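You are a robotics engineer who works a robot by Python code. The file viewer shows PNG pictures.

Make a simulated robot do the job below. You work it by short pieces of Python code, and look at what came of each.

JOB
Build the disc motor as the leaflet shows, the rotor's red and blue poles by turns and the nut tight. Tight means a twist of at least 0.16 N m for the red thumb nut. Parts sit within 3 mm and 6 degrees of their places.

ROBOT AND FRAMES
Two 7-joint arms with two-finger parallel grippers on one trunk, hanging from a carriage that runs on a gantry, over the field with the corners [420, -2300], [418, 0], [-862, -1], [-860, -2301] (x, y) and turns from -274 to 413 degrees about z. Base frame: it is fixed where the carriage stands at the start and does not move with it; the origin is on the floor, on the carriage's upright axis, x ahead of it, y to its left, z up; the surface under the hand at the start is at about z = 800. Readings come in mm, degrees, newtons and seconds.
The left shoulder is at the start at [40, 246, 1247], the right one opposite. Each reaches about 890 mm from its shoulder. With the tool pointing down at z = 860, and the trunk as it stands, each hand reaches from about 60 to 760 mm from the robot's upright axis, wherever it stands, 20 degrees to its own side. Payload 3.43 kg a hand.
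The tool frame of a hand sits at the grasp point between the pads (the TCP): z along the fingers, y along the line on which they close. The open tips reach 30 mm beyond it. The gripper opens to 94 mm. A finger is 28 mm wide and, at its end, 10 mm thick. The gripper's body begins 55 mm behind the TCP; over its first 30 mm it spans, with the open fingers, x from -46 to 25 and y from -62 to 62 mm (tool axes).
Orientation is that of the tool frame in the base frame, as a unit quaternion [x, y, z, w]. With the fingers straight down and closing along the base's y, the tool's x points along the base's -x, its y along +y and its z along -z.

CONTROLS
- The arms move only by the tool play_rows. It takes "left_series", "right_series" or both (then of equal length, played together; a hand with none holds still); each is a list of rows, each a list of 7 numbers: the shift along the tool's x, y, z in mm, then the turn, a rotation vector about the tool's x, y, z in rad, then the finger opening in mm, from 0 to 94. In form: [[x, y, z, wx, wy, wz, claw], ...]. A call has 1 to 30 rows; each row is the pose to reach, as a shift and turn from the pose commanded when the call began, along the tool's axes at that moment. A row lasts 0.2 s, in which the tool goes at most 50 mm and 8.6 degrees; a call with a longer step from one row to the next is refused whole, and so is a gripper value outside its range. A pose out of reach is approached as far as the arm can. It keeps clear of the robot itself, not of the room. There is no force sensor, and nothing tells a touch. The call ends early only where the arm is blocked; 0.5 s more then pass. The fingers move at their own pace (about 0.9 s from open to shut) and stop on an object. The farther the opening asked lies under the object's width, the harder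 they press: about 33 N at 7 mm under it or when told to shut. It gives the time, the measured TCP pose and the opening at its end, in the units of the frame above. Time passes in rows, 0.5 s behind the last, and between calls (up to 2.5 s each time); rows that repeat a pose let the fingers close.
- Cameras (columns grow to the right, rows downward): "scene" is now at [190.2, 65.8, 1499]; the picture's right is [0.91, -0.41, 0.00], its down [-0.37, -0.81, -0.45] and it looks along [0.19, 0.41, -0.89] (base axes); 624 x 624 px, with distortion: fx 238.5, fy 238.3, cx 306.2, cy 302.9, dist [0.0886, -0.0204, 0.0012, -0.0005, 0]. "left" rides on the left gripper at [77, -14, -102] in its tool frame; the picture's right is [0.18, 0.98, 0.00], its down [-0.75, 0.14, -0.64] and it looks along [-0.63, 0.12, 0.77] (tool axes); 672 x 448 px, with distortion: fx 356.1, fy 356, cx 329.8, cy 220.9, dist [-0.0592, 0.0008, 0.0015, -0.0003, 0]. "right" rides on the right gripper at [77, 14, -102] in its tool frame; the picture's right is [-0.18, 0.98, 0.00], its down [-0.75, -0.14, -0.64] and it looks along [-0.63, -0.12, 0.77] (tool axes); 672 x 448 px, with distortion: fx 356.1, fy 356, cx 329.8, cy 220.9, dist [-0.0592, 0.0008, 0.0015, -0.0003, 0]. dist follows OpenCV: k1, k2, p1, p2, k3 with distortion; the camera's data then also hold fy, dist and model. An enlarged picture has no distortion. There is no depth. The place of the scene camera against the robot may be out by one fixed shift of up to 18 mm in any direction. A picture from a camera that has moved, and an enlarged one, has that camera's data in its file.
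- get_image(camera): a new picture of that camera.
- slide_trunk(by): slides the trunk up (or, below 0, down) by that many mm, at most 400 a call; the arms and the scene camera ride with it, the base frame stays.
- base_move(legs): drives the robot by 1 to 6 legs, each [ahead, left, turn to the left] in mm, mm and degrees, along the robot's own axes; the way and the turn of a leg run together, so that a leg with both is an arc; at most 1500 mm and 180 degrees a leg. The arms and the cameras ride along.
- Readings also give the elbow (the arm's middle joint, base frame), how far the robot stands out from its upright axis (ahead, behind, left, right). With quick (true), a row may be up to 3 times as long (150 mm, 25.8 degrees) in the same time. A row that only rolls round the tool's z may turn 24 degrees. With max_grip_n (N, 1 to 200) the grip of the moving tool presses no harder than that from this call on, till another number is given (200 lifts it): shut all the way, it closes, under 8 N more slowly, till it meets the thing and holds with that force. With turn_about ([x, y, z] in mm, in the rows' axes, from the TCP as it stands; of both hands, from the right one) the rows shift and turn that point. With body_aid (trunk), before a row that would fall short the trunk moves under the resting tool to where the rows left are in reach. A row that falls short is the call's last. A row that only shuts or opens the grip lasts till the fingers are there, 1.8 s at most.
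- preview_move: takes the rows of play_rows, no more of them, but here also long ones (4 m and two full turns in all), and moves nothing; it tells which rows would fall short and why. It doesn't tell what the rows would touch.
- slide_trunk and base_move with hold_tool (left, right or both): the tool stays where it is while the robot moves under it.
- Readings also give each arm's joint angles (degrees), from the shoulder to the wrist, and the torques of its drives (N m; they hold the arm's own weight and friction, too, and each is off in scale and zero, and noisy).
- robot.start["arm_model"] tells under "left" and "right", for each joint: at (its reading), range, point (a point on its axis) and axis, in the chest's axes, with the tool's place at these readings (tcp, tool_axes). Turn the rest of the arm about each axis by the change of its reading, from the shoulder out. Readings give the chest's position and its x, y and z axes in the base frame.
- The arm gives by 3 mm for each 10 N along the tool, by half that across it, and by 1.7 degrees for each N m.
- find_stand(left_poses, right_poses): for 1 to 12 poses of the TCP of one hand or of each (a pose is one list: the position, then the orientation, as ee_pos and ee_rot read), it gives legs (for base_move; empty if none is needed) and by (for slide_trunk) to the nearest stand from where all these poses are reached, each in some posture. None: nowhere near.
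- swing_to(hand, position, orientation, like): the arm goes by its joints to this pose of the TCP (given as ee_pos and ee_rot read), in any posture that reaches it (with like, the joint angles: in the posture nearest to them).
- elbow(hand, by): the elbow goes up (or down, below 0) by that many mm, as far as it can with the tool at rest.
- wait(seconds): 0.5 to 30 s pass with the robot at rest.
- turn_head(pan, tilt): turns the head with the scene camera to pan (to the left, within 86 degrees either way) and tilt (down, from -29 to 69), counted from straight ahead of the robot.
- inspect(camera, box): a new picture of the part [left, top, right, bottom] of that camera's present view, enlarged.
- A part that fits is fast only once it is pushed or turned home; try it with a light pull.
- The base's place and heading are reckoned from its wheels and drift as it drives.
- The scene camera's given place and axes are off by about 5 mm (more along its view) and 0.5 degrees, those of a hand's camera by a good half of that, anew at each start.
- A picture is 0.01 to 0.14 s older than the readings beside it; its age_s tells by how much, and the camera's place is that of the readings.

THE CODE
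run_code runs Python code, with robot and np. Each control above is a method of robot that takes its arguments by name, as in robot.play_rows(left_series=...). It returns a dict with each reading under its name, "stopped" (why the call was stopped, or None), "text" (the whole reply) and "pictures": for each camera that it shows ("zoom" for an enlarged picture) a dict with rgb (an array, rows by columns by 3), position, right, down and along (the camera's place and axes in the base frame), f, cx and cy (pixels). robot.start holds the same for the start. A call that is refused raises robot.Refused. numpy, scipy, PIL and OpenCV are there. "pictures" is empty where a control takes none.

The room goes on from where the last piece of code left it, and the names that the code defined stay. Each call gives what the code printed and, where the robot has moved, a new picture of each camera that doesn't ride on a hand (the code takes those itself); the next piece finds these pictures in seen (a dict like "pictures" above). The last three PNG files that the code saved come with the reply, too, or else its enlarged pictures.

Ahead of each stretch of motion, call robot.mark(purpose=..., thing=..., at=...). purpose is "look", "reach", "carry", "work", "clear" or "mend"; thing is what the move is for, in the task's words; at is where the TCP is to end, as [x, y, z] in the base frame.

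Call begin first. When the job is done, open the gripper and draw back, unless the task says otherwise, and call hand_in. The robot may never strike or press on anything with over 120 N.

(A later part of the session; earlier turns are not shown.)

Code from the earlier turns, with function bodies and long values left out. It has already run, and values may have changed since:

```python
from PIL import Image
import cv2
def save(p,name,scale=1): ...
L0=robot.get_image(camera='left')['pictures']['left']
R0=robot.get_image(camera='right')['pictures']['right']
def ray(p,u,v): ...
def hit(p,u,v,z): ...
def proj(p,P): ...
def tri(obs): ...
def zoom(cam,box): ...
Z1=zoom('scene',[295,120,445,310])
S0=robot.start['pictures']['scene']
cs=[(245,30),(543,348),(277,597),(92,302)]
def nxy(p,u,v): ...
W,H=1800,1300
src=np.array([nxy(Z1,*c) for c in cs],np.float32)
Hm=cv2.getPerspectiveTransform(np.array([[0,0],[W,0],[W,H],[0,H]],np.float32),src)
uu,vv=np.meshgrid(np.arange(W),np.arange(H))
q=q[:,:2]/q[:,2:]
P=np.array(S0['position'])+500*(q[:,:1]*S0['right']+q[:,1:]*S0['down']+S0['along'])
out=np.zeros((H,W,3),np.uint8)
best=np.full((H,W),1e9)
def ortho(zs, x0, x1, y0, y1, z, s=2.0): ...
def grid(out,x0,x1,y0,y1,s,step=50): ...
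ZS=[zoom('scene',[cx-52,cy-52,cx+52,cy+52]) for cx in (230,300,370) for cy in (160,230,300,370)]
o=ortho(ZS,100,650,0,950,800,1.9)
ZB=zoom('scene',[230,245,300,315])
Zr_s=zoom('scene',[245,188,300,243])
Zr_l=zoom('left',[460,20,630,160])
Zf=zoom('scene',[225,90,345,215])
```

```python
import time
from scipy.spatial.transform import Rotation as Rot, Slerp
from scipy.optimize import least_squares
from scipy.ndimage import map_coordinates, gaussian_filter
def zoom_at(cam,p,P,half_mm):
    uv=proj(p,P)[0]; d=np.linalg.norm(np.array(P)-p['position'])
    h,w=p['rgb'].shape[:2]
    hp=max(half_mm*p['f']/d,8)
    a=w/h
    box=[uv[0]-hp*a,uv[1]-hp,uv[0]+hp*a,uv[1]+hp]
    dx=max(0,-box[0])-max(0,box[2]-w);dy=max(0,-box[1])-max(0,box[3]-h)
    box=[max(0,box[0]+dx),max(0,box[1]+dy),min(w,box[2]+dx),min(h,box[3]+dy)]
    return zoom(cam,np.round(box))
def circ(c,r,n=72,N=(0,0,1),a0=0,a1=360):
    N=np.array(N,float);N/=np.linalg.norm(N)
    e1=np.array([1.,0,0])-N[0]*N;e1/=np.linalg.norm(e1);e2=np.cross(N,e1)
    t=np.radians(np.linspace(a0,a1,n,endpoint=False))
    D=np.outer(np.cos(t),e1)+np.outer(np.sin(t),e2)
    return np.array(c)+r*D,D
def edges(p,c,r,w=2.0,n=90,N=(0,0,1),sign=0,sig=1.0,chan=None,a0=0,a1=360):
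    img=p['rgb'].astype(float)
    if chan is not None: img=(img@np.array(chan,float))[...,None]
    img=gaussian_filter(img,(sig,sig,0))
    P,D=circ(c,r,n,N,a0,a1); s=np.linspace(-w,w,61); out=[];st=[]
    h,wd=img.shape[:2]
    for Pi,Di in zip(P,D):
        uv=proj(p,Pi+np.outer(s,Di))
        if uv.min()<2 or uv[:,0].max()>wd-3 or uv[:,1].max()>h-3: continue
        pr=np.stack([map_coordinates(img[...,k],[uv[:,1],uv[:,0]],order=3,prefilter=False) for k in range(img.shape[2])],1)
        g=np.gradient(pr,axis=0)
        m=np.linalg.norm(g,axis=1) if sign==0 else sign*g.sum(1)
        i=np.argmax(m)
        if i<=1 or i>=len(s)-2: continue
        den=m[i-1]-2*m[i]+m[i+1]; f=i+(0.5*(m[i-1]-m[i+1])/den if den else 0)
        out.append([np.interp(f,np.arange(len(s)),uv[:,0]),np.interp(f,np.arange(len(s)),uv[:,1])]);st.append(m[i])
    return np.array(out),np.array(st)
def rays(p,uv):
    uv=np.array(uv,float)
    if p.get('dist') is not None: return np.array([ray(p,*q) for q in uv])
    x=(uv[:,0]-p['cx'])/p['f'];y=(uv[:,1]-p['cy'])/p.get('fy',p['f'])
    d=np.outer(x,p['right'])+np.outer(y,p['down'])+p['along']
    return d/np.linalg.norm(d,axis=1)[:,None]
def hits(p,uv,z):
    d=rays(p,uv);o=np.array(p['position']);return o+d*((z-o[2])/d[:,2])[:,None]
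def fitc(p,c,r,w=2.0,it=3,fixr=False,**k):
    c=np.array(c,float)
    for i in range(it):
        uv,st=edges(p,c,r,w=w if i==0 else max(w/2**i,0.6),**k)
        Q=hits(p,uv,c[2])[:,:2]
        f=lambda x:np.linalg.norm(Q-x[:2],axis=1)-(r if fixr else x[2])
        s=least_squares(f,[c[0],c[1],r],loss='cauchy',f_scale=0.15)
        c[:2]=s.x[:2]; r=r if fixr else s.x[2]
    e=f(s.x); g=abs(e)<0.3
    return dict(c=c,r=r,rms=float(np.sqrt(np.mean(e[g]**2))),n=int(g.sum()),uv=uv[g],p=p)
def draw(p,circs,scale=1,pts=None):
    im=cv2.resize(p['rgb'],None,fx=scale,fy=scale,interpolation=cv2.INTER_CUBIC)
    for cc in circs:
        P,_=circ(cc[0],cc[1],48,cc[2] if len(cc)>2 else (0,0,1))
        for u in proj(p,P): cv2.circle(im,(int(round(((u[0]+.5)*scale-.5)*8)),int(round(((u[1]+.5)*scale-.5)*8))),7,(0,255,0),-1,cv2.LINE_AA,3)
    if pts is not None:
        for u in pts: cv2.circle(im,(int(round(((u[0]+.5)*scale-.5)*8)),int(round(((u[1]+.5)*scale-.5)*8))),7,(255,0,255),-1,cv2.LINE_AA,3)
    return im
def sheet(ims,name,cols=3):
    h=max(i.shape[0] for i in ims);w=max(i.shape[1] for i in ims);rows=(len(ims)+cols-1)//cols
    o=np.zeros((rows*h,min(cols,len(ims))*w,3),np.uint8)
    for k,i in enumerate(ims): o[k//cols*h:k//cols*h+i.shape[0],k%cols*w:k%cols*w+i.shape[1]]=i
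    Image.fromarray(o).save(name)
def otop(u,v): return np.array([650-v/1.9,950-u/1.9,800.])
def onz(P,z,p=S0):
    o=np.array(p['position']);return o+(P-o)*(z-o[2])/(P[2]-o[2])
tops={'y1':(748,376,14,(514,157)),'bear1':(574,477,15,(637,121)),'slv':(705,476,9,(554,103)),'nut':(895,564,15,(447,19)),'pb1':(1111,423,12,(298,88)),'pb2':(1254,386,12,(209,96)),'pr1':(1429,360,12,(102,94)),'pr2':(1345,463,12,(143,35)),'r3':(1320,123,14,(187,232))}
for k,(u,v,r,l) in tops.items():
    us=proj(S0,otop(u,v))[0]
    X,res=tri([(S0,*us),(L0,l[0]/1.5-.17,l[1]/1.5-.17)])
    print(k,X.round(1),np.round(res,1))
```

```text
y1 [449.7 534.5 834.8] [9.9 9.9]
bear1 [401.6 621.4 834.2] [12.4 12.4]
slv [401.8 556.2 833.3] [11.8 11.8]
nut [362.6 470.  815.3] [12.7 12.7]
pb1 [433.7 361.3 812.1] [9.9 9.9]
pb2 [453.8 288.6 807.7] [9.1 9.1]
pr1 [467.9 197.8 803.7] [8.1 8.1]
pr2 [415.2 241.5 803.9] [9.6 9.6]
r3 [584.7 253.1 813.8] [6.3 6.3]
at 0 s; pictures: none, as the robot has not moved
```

```python
R00=np.diag([-1.,1,-1])
def RY(yaw): return Rot.from_euler('z',yaw,degrees=True).as_matrix()@R00
def yaw_of(R): 
    M=R@R00.T; return np.degrees(np.arctan2(M[1,0],M[0,0]))
cmd={'p':np.array(robot.start['left_ee_pos'],float),'R':RY(0),'g':94.}
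last=robot.start
LOG=[]
def build(wps,v=42.,w=7.5,blend=25.,acc=0.4,start=None):
    """wps: list of (pos,R or yaw,claw[,speed]); rounded corners, eased ends"""
    st=start or cmd
    P=[st['p'].copy()];Rs=[st['R']];G=[st['g']];V=[]
    for q in wps:
        P.append(np.array(q[0],float));Rs.append(RY(q[1]) if np.isscalar(q[1]) else q[1]);G.append(float(q[2]));V.append(q[3] if len(q)>3 else v)
    n=len(wps)
    rv=[Rot.from_matrix(Rs[i].T@Rs[i+1]).as_rotvec() for i in range(n)]
    Ls=[max(np.linalg.norm(P[i+1]-P[i]),np.degrees(np.linalg.norm(rv[i]))*42/7.5,1e-3) for i in range(n)]
    S=np.r_[0,np.cumsum(Ls)]
    b=[0]+[min(blend,Ls[i]*0.5,Ls[i+1]*0.5) for i in range(n-1)]+[0]
    def ramp(s,b):
        if b<1e-9: return max(s,0)
        return 0 if s<-b else (s if s>b else (s+b)**2/(4*b))
    def pose(s):
        p=P[0].copy();R=Rs[0];g=G[0];sp=V[0]
        for i in range(n):
            f=(ramp(s-S[i],b[i])-ramp(s-S[i+1],b[i+1]))/Ls[i]
            p=p+f*(P[i+1]-P[i]);R=R@Rot.from_rotvec(f*rv[i]).as_matrix();g+=f*(G[i+1]-G[i])
        i=min(np.searchsorted(S,s,side='right')-1,n-1)
        return p,R,g,V[i]
    ss=np.linspace(0,S[-1],400);po=[pose(s) for s in ss];ds=ss[1]
    vm=np.zeros(400)
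    for i in range(400):
        j=min(i,398)
        dp=np.linalg.norm(po[j+1][0]-po[j][0]);dr=np.degrees(Rot.from_matrix(po[j][1].T@po[j+1][1]).magnitude())
        vm[i]=ds/max(dp/po[i][3],dr/w,ds/60)
    a=acc*42;vm[0]=vm[-1]=0
    for i in range(1,400): vm[i]=min(vm[i],np.sqrt(vm[i-1]**2+2*a*ds))
    for i in range(398,-1,-1): vm[i]=min(vm[i],np.sqrt(vm[i+1]**2+2*a*ds))
    t=np.r_[0,np.cumsum(2*ds/(vm[1:]+vm[:-1]))]
    N=max(1,int(np.ceil(t[-1])))
    return [pose(np.interp(t[-1]*(k+1)/N,t,ss))[:3] for k in range(N)]
def torows(poses,st=None):
    st=st or cmd
    return [[*map(float,st['R'].T@(p-st['p'])),*map(float,Rot.from_matrix(st['R'].T@R).as_rotvec()),float(np.clip(g,0,94))] for p,R,g in poses]
def meas(r=None):
    r=r or last
    return np.array(r['left_ee_pos'],float),Rot.from_quat(r['left_ee_rot']).as_matrix()
def show(r=None):
    r=r or last;p,R=meas(r)
    print('t',r['time'],'pos',p,'err',(p-cmd['p']).round(1),'rerr',np.degrees(Rot.from_matrix(R@cmd['R'].T).as_rotvec()).round(2),'gap',r['left_finger_gap'],'stop',r['stopped'])
    print('   q',r['left_joint angles'],'tq',r['left_joint torques'],'chest',r['chest position'][2])
def play(poses,quiet=False,**k):
    global last
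    for i in range(0,len(poses),30):
        ch=poses[i:i+30]
        last=robot.play_rows(left_series=torows(ch),**k)
        cmd['p'],cmd['R'],cmd['g']=ch[-1][0].copy(),ch[-1][1].copy(),ch[-1][2]
        LOG.append((dict(cmd),{a:b for a,b in last.items() if a!='pictures'}))
        if last['stopped']:
            print(last['text']);raise RuntimeError('stopped: '+str(last['stopped']))
    if not quiet: show()
    return last
def preview(poses):
    k=max(1,int(np.ceil(len(poses)/30)))
    return robot.preview_move(left_series=torows(poses[::-1][::k][::-1]))['text']
VIEWS=[]
def look():
    p=robot.get_image(camera='left')['pictures']['left']
    p['tcp'],p['Rt']=meas();p['gap']=last['left_finger_gap'];p['cmd']=dict(cmd);VIEWS.append(p);return p
L0['tcp'],L0['Rt']=meas(robot.start)
# enlarged views from the start pose, kept for calibration
K0={k:zoom('left',[max(0,l[0]/1.5-45),max(0,l[1]/1.5-30),max(0,l[0]/1.5-45)+90,max(0,l[1]/1.5-30)+60]) for k,(u,v,r,l) in tops.items()}
ps=build([((215,490,985),-10,60)])
print(len(ps),preview(ps))
robot.mark(purpose='reach',thing='red coil',at=[222,385,836])
play(ps)
print(last['text'])
V1=look();save(V1,'a.png',1.5)
```

```text
8 every row is in reach
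t 2.4 pos [215.3 489.3 986.5] err [ 0.3 -0.7  1.5] rerr [ 0.1  -0.12  0.13] gap 64.5 stop None
   q [24.8, 125.8, -50.4, 137.4, -53.2, 7.9, 107.4] tq [3.99, 13.4, 5.88, -1.59, -0.07, -0.03, 0.14] chest 1246.2
time: 2.4
left_ee_pos: [215.3, 489.3, 986.5]
left_ee_rot: [0.086, 0.996, 0.001, 0.001]
left_finger_gap: 64.5
left_joint angles: [24.8, 125.8, -50.4, 137.4, -53.2, 7.9, 107.4]
left_joint torques: [3.99, 13.4, 5.88, -1.59, -0.07, -0.03, 0.14]
left_elbow: [-16.8, 536.1, 1415.9]
right_ee_pos: [541.5, -374.0, 1262.7]
right_ee_rot: [0.0, 1.0, 0.001, 0.0]
right_finger_gap: 94.0
right_joint angles: [139.2, -7.0, 128.0, 70.7, 83.7, 54.8, -139.5]
right_joint torques: [22.34, -0.35, -1.76, -2.71, -0.22, -0.03, 0.36]
right_elbow: [276.5, -233.6, 1491.9]
left joints allow a turn about the tool's z of: [280.0, -60.0]
trunk travel left (down, up): [-400.0, 381.0]
robot x, y, heading: [-0.9, -2.6, 0.0]
stands out: [595.0, 100.0, 611.0, 479.0]
chest position: [-0.4, -0.2, 1246.2]
chest axes: [[1.0, 0.0, 0.0], [0.0, 1.0, 0.0], [0.0, 0.0, 1.0]]
head pan, tilt: [65.5, 63.0]
at 2 s; pictures: scene, a.png
```

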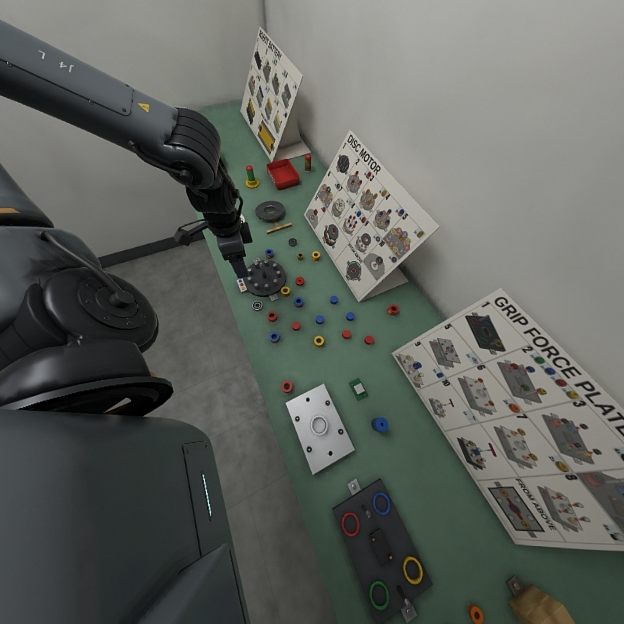

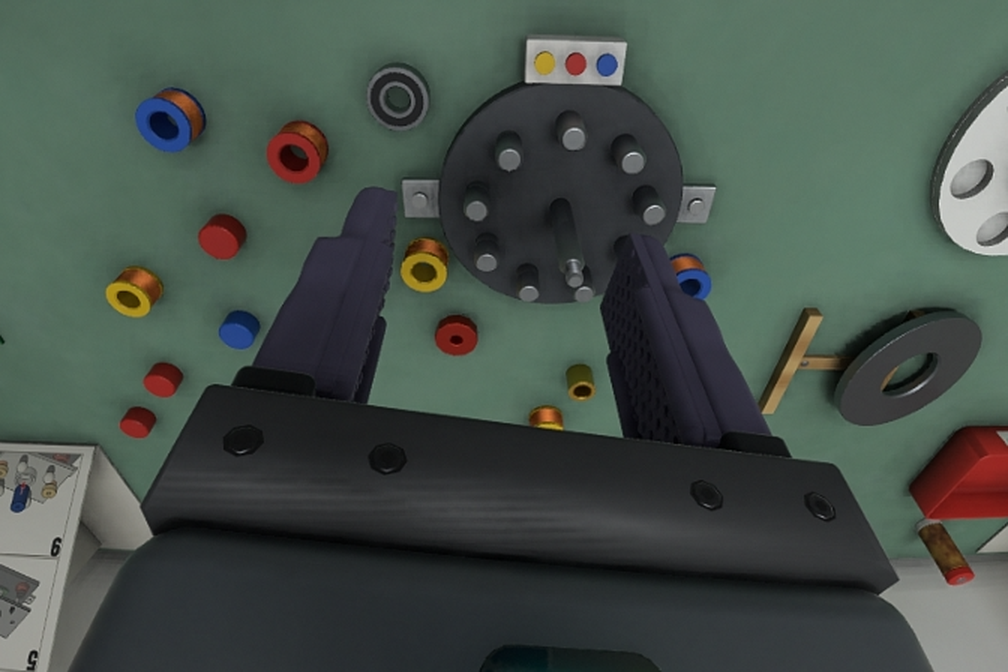

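```python
r=robot.get_image(camera='left');print(r.keys());print(r['text'])
V1b=r['pictures']['left']
print({a:b for a,b in V1b.items() if a!='rgb'});print({a:b for a,b in V1.items() if a not in('rgb','cmd')})
pts1={'slv':(580,390),'nut':(457,340),'pr1':(136,424),'pr2':(160,382)}
for k,l in pts1.items():
    l0=tops[k][3]
    X,res=tri([(V1b,l[0]/1.5-.17,l[1]/1.5-.17),(L0,l0[0]/1.5-.17,l0[1]/1.5-.17)])
    print(k,X.round(1),np.round(res,1))
Zb1=zoom('left',[280,20,490,215]);save(Zb1,'a.png',2)
save(V1b,'b.png',2)
```

```text
dict_keys(['stopped', 'text', 'taken', 'pictures'])
taken
{'position': array([ 136.1,  488.8, 1088.2]), 'right': array([-1.490e-02,  9.999e-01,  6.000e-04]), 'down': array([0.765 , 0.0111, 0.6439]), 'along': array([ 0.6438,  0.0101, -0.7652]), 'f': 356.1, 'cx': 329.8, 'cy': 220.9, 'fy': 356.0, 'dist': array([-0.0592,  0.0008,  0.0015, -0.0003,  0.    ]), 'model': 'radial', 'age_s': 0.051}
{'position': array([ 136.1,  488.8, 1088.2]), 'right': array([-1.490e-02,  9.999e-01,  6.000e-04]), 'down': array([0.765 , 0.0111, 0.6439]), 'along': array([ 0.6438,  0.0101, -0.7652]), 'f': 356.1, 'cx': 329.8, 'cy': 220.9, 'fy': 356.0, 'dist': array([-0.0592,  0.0008,  0.0015, -0.0003,  0.    ]), 'model': 'radial', 'age_s': 0.051, 'tcp': array([215.3, 489.3, 986.5]), 'Rt': array([[-0.98519733,  0.17141045,  0.00216527],
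       [ 0.17141445,  0.98519733,  0.00182107],
       [-0.00182107,  0.00216527, -0.999996  ]]), 'gap': 64.5}
slv [418.3 556.9 818. ] [1.6 1.6]
nut [375.8 467.6 812.7] [1. 1.]
pr1 [474.2 198.7 809.3] [0.8 0.8]
pr2 [423.  241.5 810.4] [1.6 1.6]
at 2 s; pictures: a.png, b.png
```

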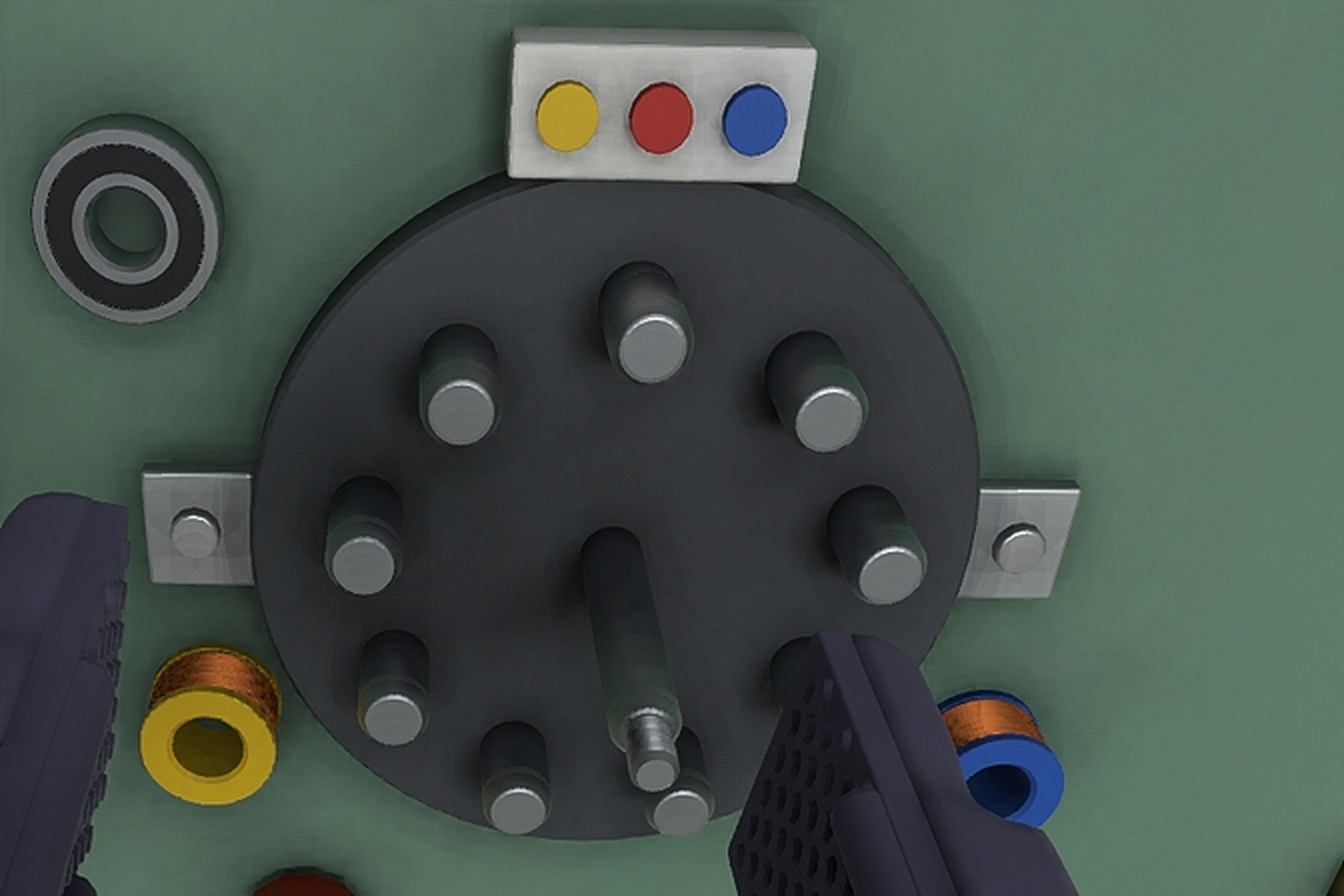

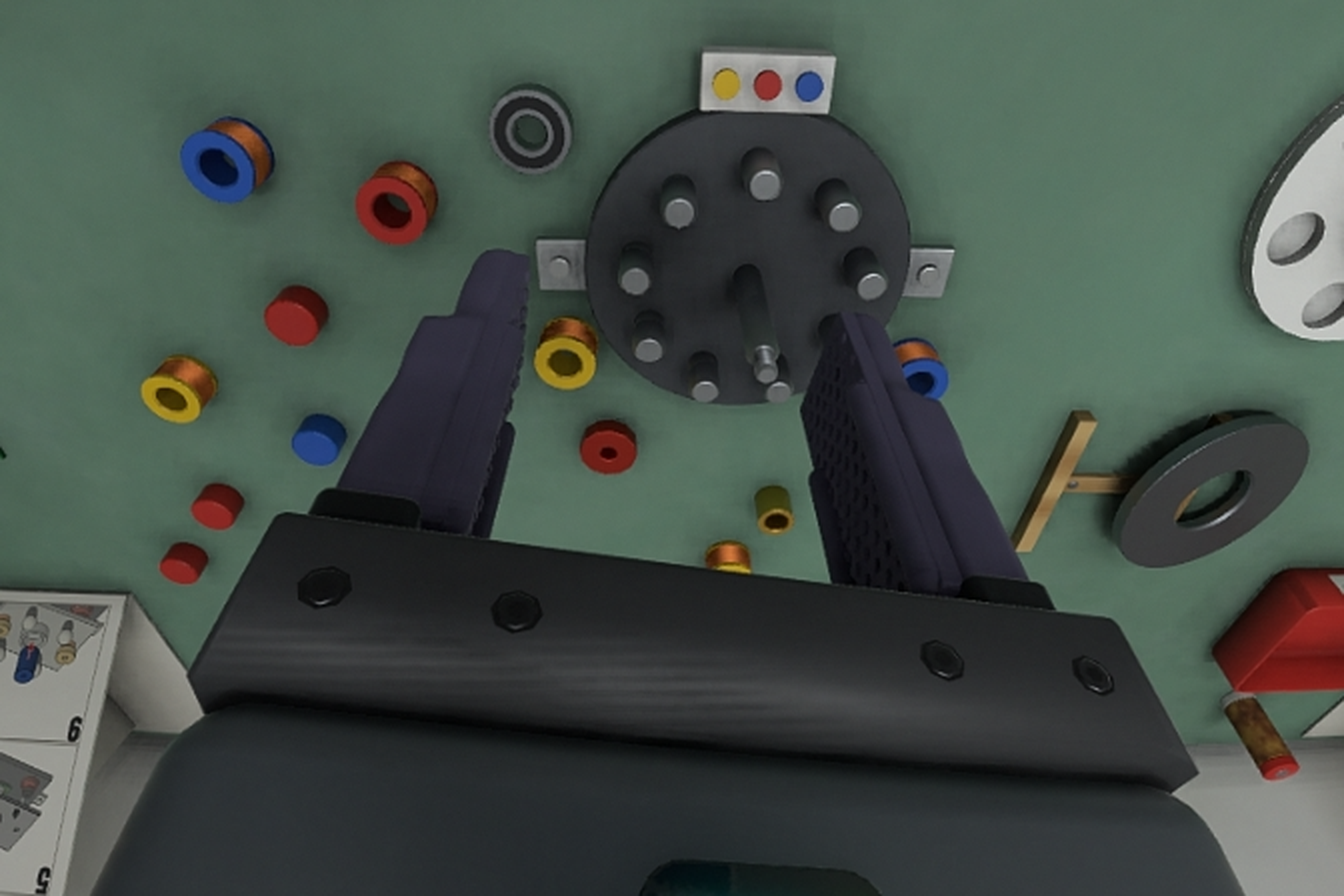

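```python
V1=VIEWS[0]
def px(u,v,s): return (u+.5)/s-.5,(v+.5)/s-.5
# name: scene ortho px, r, z, V1 px (2x)
F0={'r1':((1056,820),14,820,(393,210)),'b1':((1185,855),14,820,(215,167)),'y2':((925,678),14,820,(565,362)),'y3':((1315,629),14,820,(171,398)),
'y1':((748,376),14,820,None),'b2':((1031,632),14,820,None),'b3':((593,664),14,820,None),'r2':((1469,890),14,820,None),'r3':((1320,123),14,820,None),
'bear2':((953,877),13.6,810,(531,132)),'bear1':((574,477),13.6,810,None),'slv':((705,476),9,822,(774,520)),'nut':((895,564),15,812,(609,452)),
'pr3':((1178,712),12,814,(293,321)),'pb3':((1196,565),12,814,(316,444)),'pb1':((1111,423),12,814,None),'pb2':((1254,386),12,814,None),'pr1':((1429,360),12,814,(181,565)),'pr2':((1345,463),12,814,(214,510)),
'p180':((743,858),4.5,835,(765,184)),'p220':((806,834),4.5,835,(679,212)),'p260':((840,776),4.5,835,(634,279)),'p300':((828,710),4.5,835,(649,348)),'p340':((776,667),4.5,835,(705,391)),'p20':((709,667),4.5,835,(778,392)),'p60':((657,711),4.5,835,None),'p100':((646,777),4.5,835,(871,285)),'p140':((679,835),4.5,835,(843,216)),
'shaft':((661,748),3,885,(766,373))}
# rough scene shift from manual picks
names=[k for k in F0 if F0[k][3]]
def shifted(p,x):
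    q=dict(p);M=Rot.from_rotvec(x[3:6]).as_matrix();q['position']=np.array(p['position'])+x[:3]
    for a in('right','down','along'): q[a]=M@np.array(p[a])
    return q
us={k:proj(S0,otop(*F0[k][0]))[0] for k in F0}
def f(x):
    q=shifted(S0,x);e=[]
    for k in names:
        ob=[(q,*us[k]),(V1,*px(*F0[k][3],2))]
        if k in tops: ob.append((L0,*px(*tops[k][3],1.5)))
        X,res=tri(ob);e+=res
    for k in tops:
        if k not in names: e+=tri([(q,*us[k]),(L0,*px(*tops[k][3],1.5))])[1]
    return np.r_[e,x[:3]/15,x[3:]/0.009]
s=least_squares(f,np.zeros(6),x_scale=[1,1,1,.002,.002,.002]);print(s.x[:3],np.degrees(s.x[3:]),np.round(s.fun,1))
xs0=s.x;q=shifted(S0,xs0)
FE={}
for k in F0:
    ob=[(q,*us[k])]
    if F0[k][3]: ob.append((V1,*px(*F0[k][3],2)))
    if k in tops: ob.append((L0,*px(*tops[k][3],1.5)))
    X=tri(ob)[0] if len(ob)>1 else hit(q,*us[k],F0[k][2])
    FE[k]=np.r_[X,F0[k][1]];print(k,X.round(1),len(ob))
```

```text
[ 22.15315478   7.65440188 -24.66390714] [ 0.15602705 -0.29618463 -0.58705828] [ 0.2  0.2  0.1  0.1  0.1  0.1  0.   0.   0.3  0.3  0.2  1.4  1.5  0.8
  1.   1.3  0.3  0.3  0.2  0.2  0.5  1.1  0.9  0.2  1.4  1.6  0.   0.
  0.1  0.1  0.2  0.2  0.1  0.1  0.1  0.1  0.   0.   0.1  0.1  0.2  0.2
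  0.3  0.3  0.3  0.3  0.1  0.1  0.   0.   0.   0.   0.   0.   1.5  0.5
 -1.6  0.3 -0.6 -1.1]
r1 [245.8 384.7 816.2] 2
b1 [227.4 319.8 818.5] 2
y2 [316.6 448.4 817.6] 2
y3 [338.8 254.8 817.5] 2
y1 [468.4 537.3 814.7] 2
b2 [338.4 394.5 820. ] 1
b3 [324.9 611.3 820. ] 1
r2 [208.7 179.3 820. ] 1
r3 [593.  251.4 812.6] 2
bear2 [218.1 441.  807.5] 2
bear1 [421.4 630.  808.2] 2
slv [418.2 557.  817.8] 3
nut [375.7 467.3 811. ] 3
pr3 [299.5 325.6 811.2] 2
pb3 [372.3 315.4 811.9] 2
pb1 [445.4 359.1 808.4] 2
pb2 [463.5 287.1 807.7] 2
pr1 [474.5 198.4 809. ] 3
pr2 [423.4 241.3 810. ] 3
p180 [227.9 528.2 833.4] 2
p220 [239.1 497.5 833.4] 2
p260 [266.9 480.8 833.4] 2
p300 [299.1 486.8 832.9] 2
p340 [320.2 511.4 833.8] 2
p20 [320.4 543.8 833.7] 2
p60 [299.2 568.2 835. ] 1
p100 [267.5 574.7 833.6] 2
p140 [239.2 558.5 834. ] 2
shaft [275.8 527.9 884.5] 2
at 2 s; pictures: none, as the robot has not moved
```

```python
for p in (S0,seen['scene'],R0,robot.get_image(camera='right')['pictures']['right']): print(p['position'],p['right'],p['down'],p['along'])
def Rc(p):
    M=np.stack([p['right'],p['down'],p['along']],1);U,_,Vt=np.linalg.svd(M);return U@Vt
CAL={'left':np.zeros(6),'scene':np.r_[Rc(S0).T@xs0[:3],Rc(S0).T@xs0[3:]]}
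def corr(p,cam='left',x=None,dv=None):
    x=CAL[cam] if x is None else x
    R=Rc(p);q=dict(p);q['position']=np.array(p['position'])+R@x[:3];R=R@Rot.from_rotvec(x[3:]).as_matrix()
    if dv is not None:
        q['position']=q['position']+dv[:3];R=Rot.from_rotvec(dv[3:]).as_matrix()@R
    q['right'],q['down'],q['along']=R.T;return q
OBS=[];VW={}
def addobs(vid,cam,z,k,w=1.5,keep=True,**kw):
    if vid not in VW: VW[vid]=dict(cam=cam,pos=np.array(z['position'],float),R=Rc(z),dv=np.zeros(6))
    q=corr(z,cam,dv=VW[vid]['dv'])
    ft=fitc(q,FE[k][:3],FE[k][3],w=w,**kw)
    uv=ft['uv'];d=np.stack([(uv[:,0]-z['cx'])/z['f'],(uv[:,1]-z['cy'])/z['f'],np.ones(len(uv))],1)
    if keep: OBS.append(dict(v=vid,k=k,d=d[::max(1,len(d)//24)]))
    im=draw(q,[],1,uv);c=proj(q,ft['c'])[0];h=int(min(ft['r']*1.5*z['f']/np.linalg.norm(ft['c']-q['position']),220))
    im=cv2.getRectSubPix(im,(2*h,2*h),(float(c[0]),float(c[1])));im=cv2.resize(im,(256,256),interpolation=cv2.INTER_AREA)
    cv2.putText(im,f"{k} {ft['r']:.2f} n{ft['n']}",(2,14),0,0.5,(255,255,255),1)
    return ft,im
ims=[]
for k in names:
    z=zoom_at('left',corr(V1),FE[k][:3],max(FE[k][3]*1.8,20))
    ft,im=addobs(1,'left',z,k,keep=False);ims.append(im);print(k,ft['c'].round(2),round(ft['r'],2),round(ft['rms'],2),ft['n'])
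sheet(ims,'a.png',6)
ims=[]
for k in FE:
    z=min(ZS+[ZB],key=lambda z:np.abs(proj(corr(z,'scene'),FE[k][:3])[0]-312).max()*(0.5 if z is ZB else 1))
    ft,im=addobs('s','scene',z,k,keep=False);ims.append(im);print(k,ft['c'].round(2),round(ft['r'],2),round(ft['rms'],2),ft['n'])
sheet(ims,'b.png',6)
```

```text
[ 190.2   65.8 1499. ] [ 0.9102 -0.4142  0.    ] [-0.369  -0.8108 -0.4543] [ 0.1882  0.4135 -0.8908]
[ 190.2   65.8 1498.4] [ 0.9102 -0.4142  0.    ] [-0.3689 -0.8108 -0.4543] [ 0.1881  0.4136 -0.8908]
[ 463.1 -359.7 1365.6] [ 1.844e-01  9.829e-01 -6.000e-04] [ 0.7533 -0.141   0.6424] [ 0.6313 -0.1189 -0.7663]
[ 463.  -359.7 1365.5] [ 1.844e-01  9.829e-01 -5.000e-04] [ 0.7534 -0.141   0.6424] [ 0.6313 -0.1189 -0.7664]
r1 [246.93 383.84 816.25] 13.99 0.03 87
b1 [227.94 320.55 818.46] 13.85 0.02 85
y2 [317.94 448.55 817.65] 13.93 0.03 90
y3 [339.57 254.93 817.51] 15.01 0.18 57
bear2 [219.12 440.53 807.5 ] 13.58 0.02 90
slv [418.25 557.41 817.81] 7.98 0.15 58
nut [377.55 465.97 811.02] 14.52 0.14 78
pr3 [301.3  324.48 811.2 ] 11.96 0.09 82
pb3 [372.35 316.26 811.92] 12.02 0.17 39
pr1 [474.46 198.91 808.99] 12.1 0.17 45
pr2 [423.45 241.09 810.03] 11.93 0.14 45
p180 [229.16 528.38 833.43] 5.16 0.11 68
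p220 [239.78 497.79 833.43] 5.45 0.02 71
p260 [268.   481.29 833.41] 5.47 0.09 88
p300 [300.65 486.82 832.88] 5.48 0.06 81
p340 [321.21 511.73 833.82] 5.45 0.05 77
p20 [321.47 544.45 833.69] 5.46 0.06 77
p100 [268.84 575.33 833.56] 5.27 0.14 70
p140 [240.21 558.92 834.05] 5.15 0.12 70
shaft [276.9  528.34 884.55] 2.98 0.06 89
r1 [245.83 385.41 816.25] 13.81 0.04 40
b1 [227.89 319.93 818.46] 13.69 0.08 90
y2 [316.68 448.79 817.65] 13.8 0.06 90
y3 [339.22 254.78 817.51] 13.78 0.07 90
y1 [468.89 537.56 814.73] 13.9 0.07 88
b2 [338.44 394.39 820.  ] 13.74 0.06 86
b3 [324.98 611.75 820.  ] 13.81 0.08 88
r2 [208.77 179.68 820.  ] 13.64 0.08 90
r3 [593.39 251.53 812.64] 13.8 0.07 80
bear2 [218.35 441.33 807.5 ] 13.46 0.06 90
bear1 [421.46 630.75 808.24] 13.52 0.09 90
slv [418.07 557.08 817.81] 9.74 0.11 87
nut [375.08 466.64 811.02] 14.47 0.14 88
pr3 [299.59 326.75 811.2 ] 11.68 0.11 63
pb3 [373.09 315.65 811.92] 11.62 0.11 68
pb1 [445.88 359.44 808.41] 11.7 0.11 84
pb2 [464.07 287.59 807.74] 11.72 0.11 77
pr1 [475.3  199.2  808.99] 11.67 0.1 86
pr2 [424.05 241.25 810.03] 11.68 0.09 76
p180 [228.13 528.17 833.43] 5.31 0.08 90
p220 [239.15 497.35 833.43] 5.26 0.06 90
p260 [267.24 480.79 833.41] 5.23 0.07 90
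p300 [299.36 486.7  832.88] 5.35 0.07 86
p340 [320.21 511.07 833.82] 5.42 0.08 90
p20 [320.3  543.81 833.69] 5.42 0.09 88
p60 [299.28 567.84 835.  ] 5.3 0.06 85
p100 [267.52 574.75 833.56] 5.24 0.1 69
p140 [239.29 558.41 834.05] 5.36 0.07 89
shaft [276.18 528.01 884.55] 2.96 0.07 90
at 2 s; pictures: a.png, b.png
```

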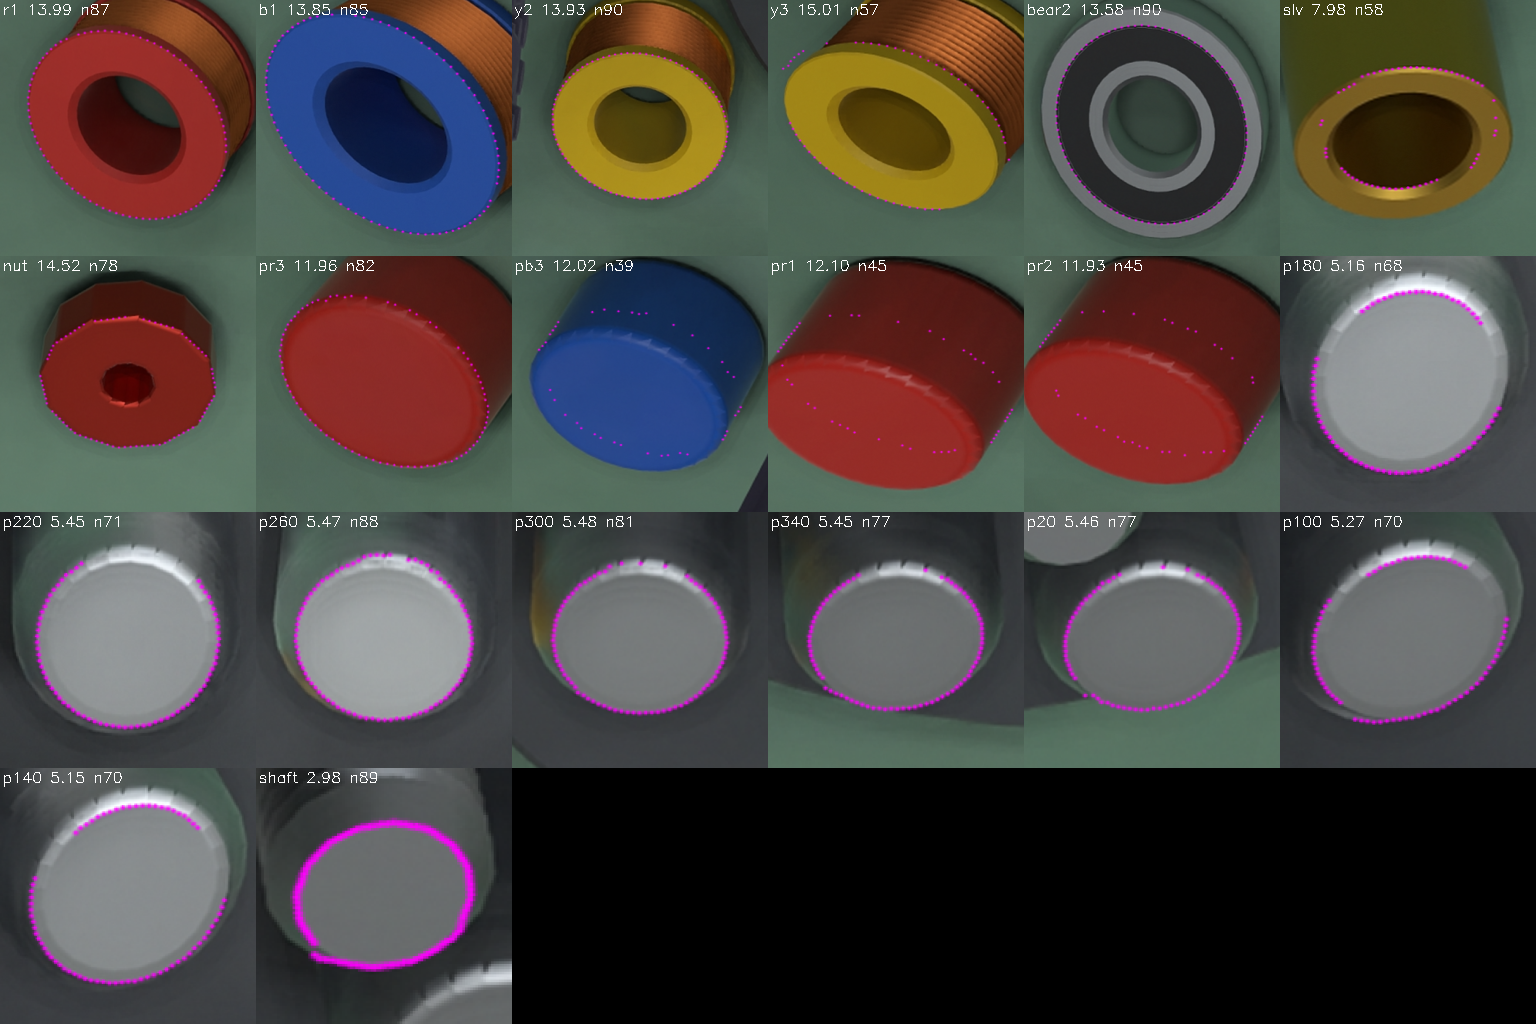

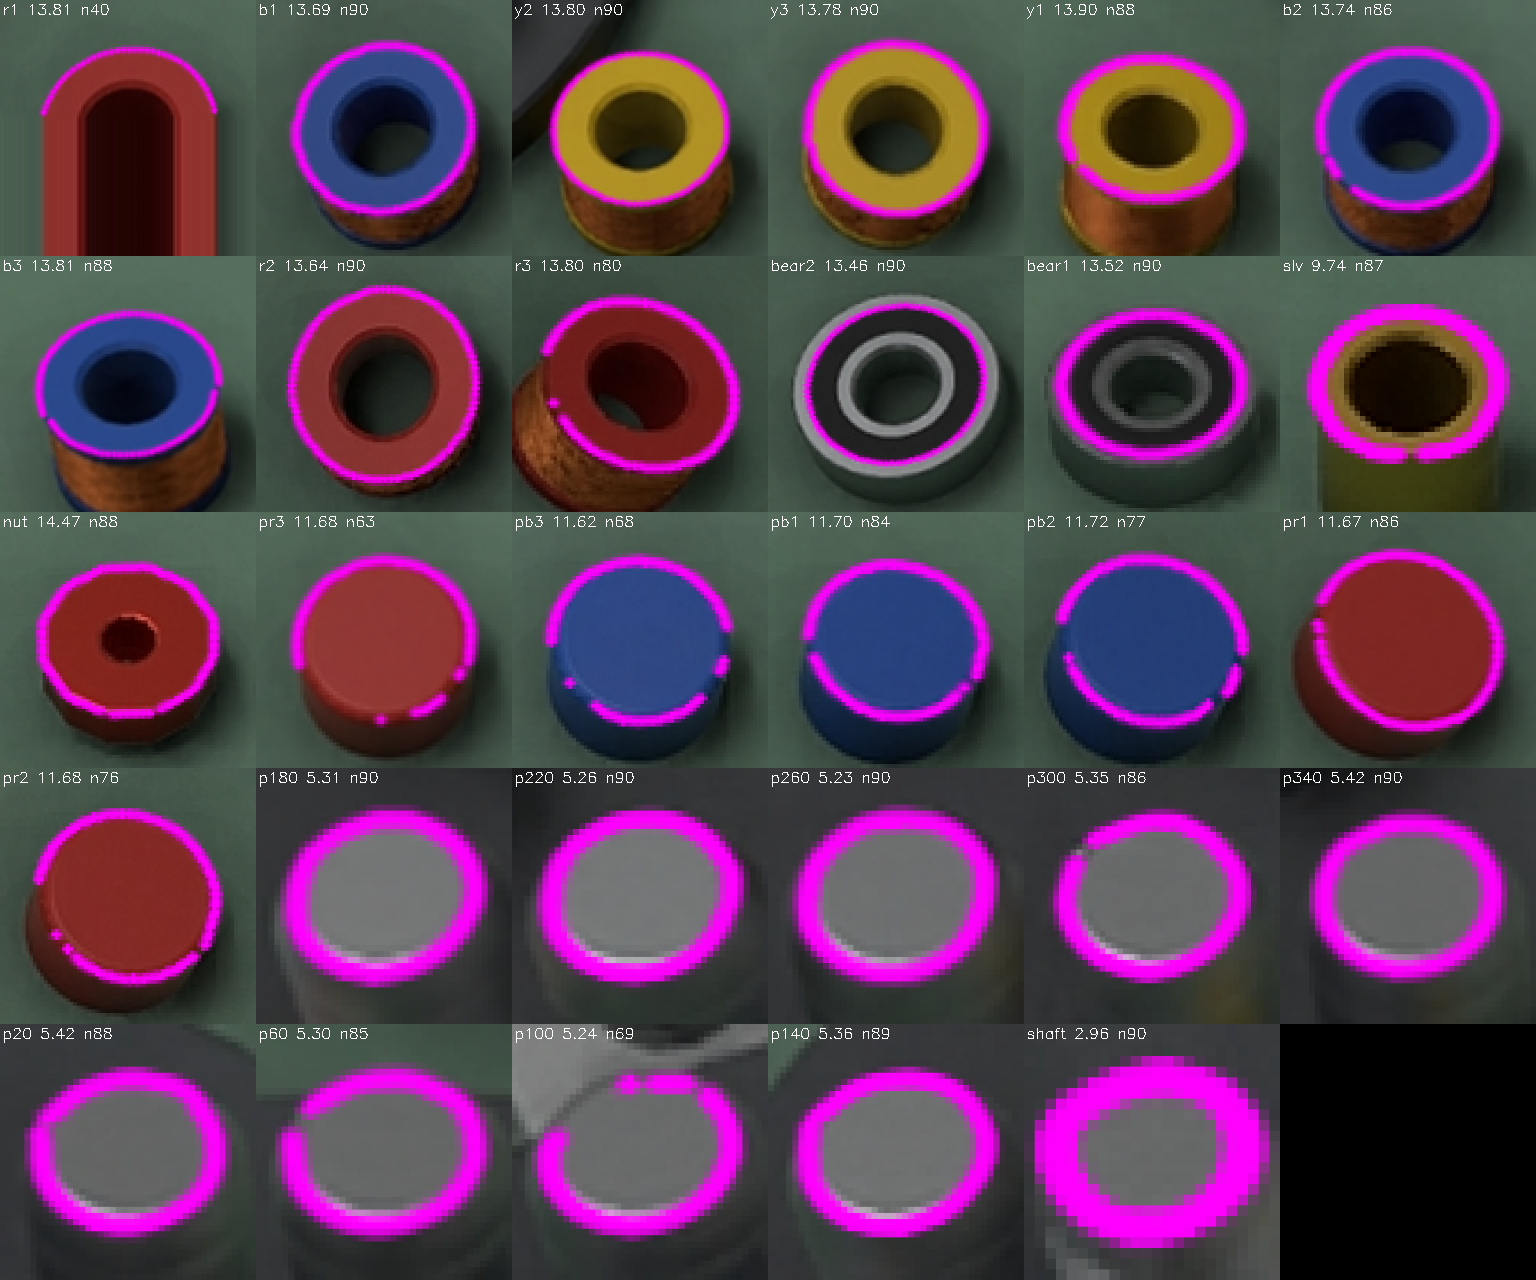

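```python
def coarse(q,c,r,rng=5.,step=0.25,sign=0,chan=None,N=(0,0,1),a0=0,a1=360):
    img=q['rgb'].astype(float)
    if chan is not None: img=(img@np.array(chan,float))[...,None]
    s=4.;H=r+rng+3;n=int(2*H*s)+1
    g=(np.arange(n)-(n-1)/2)/s;X,Y=np.meshgrid(g,g)
    uv=proj(q,np.stack([c[0]+X.ravel(),c[1]+Y.ravel(),np.full(X.size,c[2])],1)).reshape(n,n,2).astype(np.float32)
    o=cv2.remap(gaussian_filter(img,(1,1,0)).astype(np.float32),uv[...,0],uv[...,1],cv2.INTER_LINEAR,borderMode=cv2.BORDER_REPLICATE).reshape(n,n,-1)
    o=gaussian_filter(o,(1,1,0));gy,gx=np.gradient(o,axis=(0,1))
    m=int(rng*s);sc=np.zeros((2*m+1,2*m+1));c0=(n-1)//2
    for t in np.radians(np.linspace(a0,a1,72,endpoint=False)):
        i=int(round(c0+r*s*np.sin(t)));j=int(round(c0+r*s*np.cos(t)))
        d=gx[i-m:i+m+1,j-m:j+m+1]*np.cos(t)+gy[i-m:i+m+1,j-m:j+m+1]*np.sin(t)
        d=np.linalg.norm(d,axis=2) if sign==0 else np.maximum(sign*d.sum(2),0)
        sc+=np.sqrt(d)
    i,j=np.unravel_index(np.argmax(sc),sc.shape)
    return np.array([c[0]+(j-m)/s,c[1]+(i-m)/s,c[2]])
def kind(k):
    if k=='shaft': return 'shaft'
    if k[:2] in('pr','pb'): return 'pole'
    if k[0]=='p': return 'post'
    if k[:4]=='bear': return 'bear'
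    if k in('slv','nut'): return k
    return 'coil'
def opts(k):
    t=kind(k)
    if t in('post','shaft'): return dict(sign=-1)
    if t=='bear': return dict(sign=1)
    if t=='slv': return dict(sign=-1,chan=[1,-.3,-.3])
    if t=='nut': return dict(sign=-1,chan=[1,-.3,-.3])
    col=k[1] if t=='pole' else k[0]
    return dict(sign=-1,chan={'r':[1,-.5,-.2],'y':[.6,.6,-.8],'b':[-.5,-.2,1]}[col])
RAD={'post':5.42,'shaft':2.98,'bear':13.6,'slv':9.85,'nut':14.6,'coil':13.9,'pole':11.8}
for k in FE: FE[k][3]=RAD[kind(k)]
def addobs(vid,cam,z,k,w=0.7,keep=True,rng=4,c=None,**kw):
    if vid not in VW: VW[vid]=dict(cam=cam,pos=np.array(z['position'],float),R=Rc(z),dv=np.zeros(6))
    q=corr(z,cam,dv=VW[vid]['dv']);o=opts(k);o.update(kw)
    c=FE[k][:3] if c is None else np.array(c,float)
    c=coarse(q,c,FE[k][3],rng=rng,**o)
    ft=fitc(q,c,FE[k][3],w=w,**o)
    uv=ft['uv'];d=np.stack([(uv[:,0]-z['cx'])/z['f'],(uv[:,1]-z['cy'])/z['f'],np.ones(len(uv))],1)
    if keep and ft['n']>=45: 
        OBS[:]=[o for o in OBS if not(o['v']==vid and o['k']==k)]
        OBS.append(dict(v=vid,k=k,d=d[np.linspace(0,len(d)-1,20).astype(int)]))
    c=proj(q,ft['c'])[0];h=ft['r']*1.5*z['f']/((ft['c']-q['position'])@q['along'])
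    s=128/h;M=np.array([[s,0,128-s*c[0]],[0,s,128-s*c[1]]]);im=cv2.warpAffine(z['rgb'],M,(256,256),flags=cv2.INTER_CUBIC)
    for u in uv[::2]: cv2.circle(im,tuple(int(round(a*8)) for a in M@np.r_[u,1]),7,(255,0,255),-1,cv2.LINE_AA,3)
    cv2.putText(im,f"{k} {ft['r']:.2f} n{ft['n']}",(2,14),0,0.5,(255,255,255),1)
    return ft,im
from scipy.sparse import lil_matrix
def BA(sp=0.25,sr=0.04,verbose=True):
    ks=sorted({o['k'] for o in OBS});vs=[v for v in VW if any(o['v']==v for o in OBS)]
    ki={k:12+4*i for i,k in enumerate(ks)};vi={v:12+4*len(ks)+6*i for i,v in enumerate(vs)}
    x0=np.r_[CAL['left'],CAL['scene'],np.concatenate([FE[k] for k in ks]),np.concatenate([VW[v]['dv'] for v in vs])]
    sc=np.r_[[1,1,1,.003,.003,.003]*2,np.ones(4*len(ks)),[1,1,1,.003,.003,.003]*len(vs)]
    groups={}
    for k in ks: groups.setdefault(kind(k) if not k.endswith('x') else k,[]).append(k)
    def res(x,parts=False):
        cams={}
        for v in vs:
            W=VW[v];c=x[:6] if W['cam']=='left' else x[6:12];dv=x[vi[v]:vi[v]+6]
            cams[v]=(W['pos']+W['R']@c[:3]+dv[:3],Rot.from_rotvec(dv[3:]).as_matrix()@W['R']@Rot.from_rotvec(c[3:]).as_matrix())
        e=[]
        for o in OBS:
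            P,R=cams[o['v']];f=x[ki[o['k']]:ki[o['k']]+4];d=o['d']@R.T
            Q=P[:2]+d[:,:2]*((f[2]-P[2])/d[:,2])[:,None]
            sg=0.3 if kind(o['k']) in('pole','nut') else 0.12
            if VW[o['v']]['cam']=='scene': sg*=2
            e.append((np.linalg.norm(Q-f[:2],axis=1)-f[3])/sg/2)
        if parts: return e
        e.append(x[:6]/np.array([2.5,2.5,2.5,.005,.005,.005]));e.append(x[6:12]/np.array([14,14,14,.009,.009,.009]))
        for v in vs: e.append(x[vi[v]:vi[v]+6]/np.r_[[sp]*3,[np.radians(sr)]*3])
        for g,m in groups.items():
            if len(m)>1:
                zz=np.array([x[ki[k]+2] for k in m]);rr=np.array([x[ki[k]+3] for k in m])
                e.append((zz-zz.mean())/0.1);e.append((rr-rr.mean())/0.03)
        return np.concatenate(e)
    s=least_squares(res,x0,x_scale=sc,loss='soft_l1',max_nfev=40);x=s.x
    CAL['left']=x[:6].copy();CAL['scene']=x[6:12].copy()
    for k in ks: FE[k]=x[ki[k]:ki[k]+4].copy()
    for v in vs: VW[v]['dv']=x[vi[v]:vi[v]+6].copy()
    sd=np.sqrt(np.diag(np.linalg.pinv(s.jac.T@s.jac)))
    if verbose:
        print('left',x[:3].round(2),np.degrees(x[3:6]).round(2),'+-',sd[:3].round(2),np.degrees(sd[3:6]).round(2))
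        print('scene',(Rc(S0)@x[6:9]).round(2),np.degrees(x[9:12]).round(2))
        for v in vs[-8:]: print(' view',v,VW[v]['dv'][:3].round(2),np.degrees(VW[v]['dv'][3:]).round(3))
        print('bad',[(o['v'],o['k'],round(float(np.sqrt(np.mean(e**2))),2)) for o,e in zip(OBS,res(x,True)) if np.sqrt(np.mean(e**2))>0.7])
    return sd
OBS.clear();ims=[]
for k in names:
    if k in('pr1','pr2','slv'): continue
    z=zoom_at('left',corr(V1),FE[k][:3],max(FE[k][3]*2,20))
    ft,im=addobs(1,'left',z,k,rng=5);ims.append(im)
for k in K0:
    ft,im=addobs(0,'left',K0[k],k,rng=5);ims.append(im)
sheet(ims,'a.png',7)
for k in FE:
    z=min(ZS+([ZB] if kind(k) in('post','shaft') else []),key=lambda z:np.abs(proj(corr(z,'scene'),FE[k][:3])[0]-312).max()*(0.2 if z is ZB else 1))
    ft,im=addobs('s','scene',z,k,w=0.9)
t=time.time();BA();print(time.time()-t)
for k in FE: print(k,FE[k].round(2))
```

```text
left [-0.02 -1.06 -1.28] [ 0.3   0.1  -0.42] +- [2.17 2.67 2.86] [0.09 0.16 0.16]
scene [ 19.27  10.25 -18.72] [-0.02  0.66 -0.03]
 view 1 [-0.    0.06  0.01] [-0.003  0.001  0.021]
 view s [ 0.  0. -0.] [-0.001 -0.002 -0.001]
 view 0 [-0.   -0.06 -0.01] [ 0.     0.003 -0.015]
bad [('s', 'p100', 0.75)]
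3.2765793800354004
r1 [244.1  384.24 817.59  13.9 ]
b1 [226.56 319.45 817.55  13.91]
y2 [314.96 448.95 817.57  13.9 ]
y3 [339.07 254.53 817.56  13.91]
y1 [466.42 537.1  817.56  13.9 ]
b2 [337.67 395.67 817.57  13.91]
b3 [322.71 613.84 817.57  13.91]
r2 [208.   178.49 817.56  13.9 ]
r3 [593.1  251.58 817.56  13.9 ]
bear2 [216.21 440.28 808.19  13.54]
bear1 [419.2  631.68 808.2   13.55]
slv [416.4  558.31 817.57   9.76]
nut [373.73 466.92 811.25  14.43]
pr3 [298.33 325.78 812.9   11.91]
pb3 [372.38 315.47 812.9   11.91]
pb1 [444.15 358.38 812.9   11.9 ]
pb2 [462.66 286.69 812.9   11.91]
pr1 [475.19 198.52 812.91  11.91]
pr2 [423.76 240.55 812.91  11.91]
p180 [225.6  528.32 832.81   5.45]
p220 [236.85 497.66 832.8    5.45]
p260 [265.21 481.34 832.8    5.45]
p300 [297.4  487.11 832.81   5.45]
p340 [318.28 512.22 832.81   5.45]
p20 [318.14 544.93 832.81   5.45]
p60 [297.02 569.81 832.8    5.44]
p100 [264.94 575.44 832.79   5.44]
p140 [236.63 559.04 832.83   5.45]
shaft [273.51 528.54 884.64   2.96]
at 2 s; pictures: a.png
```

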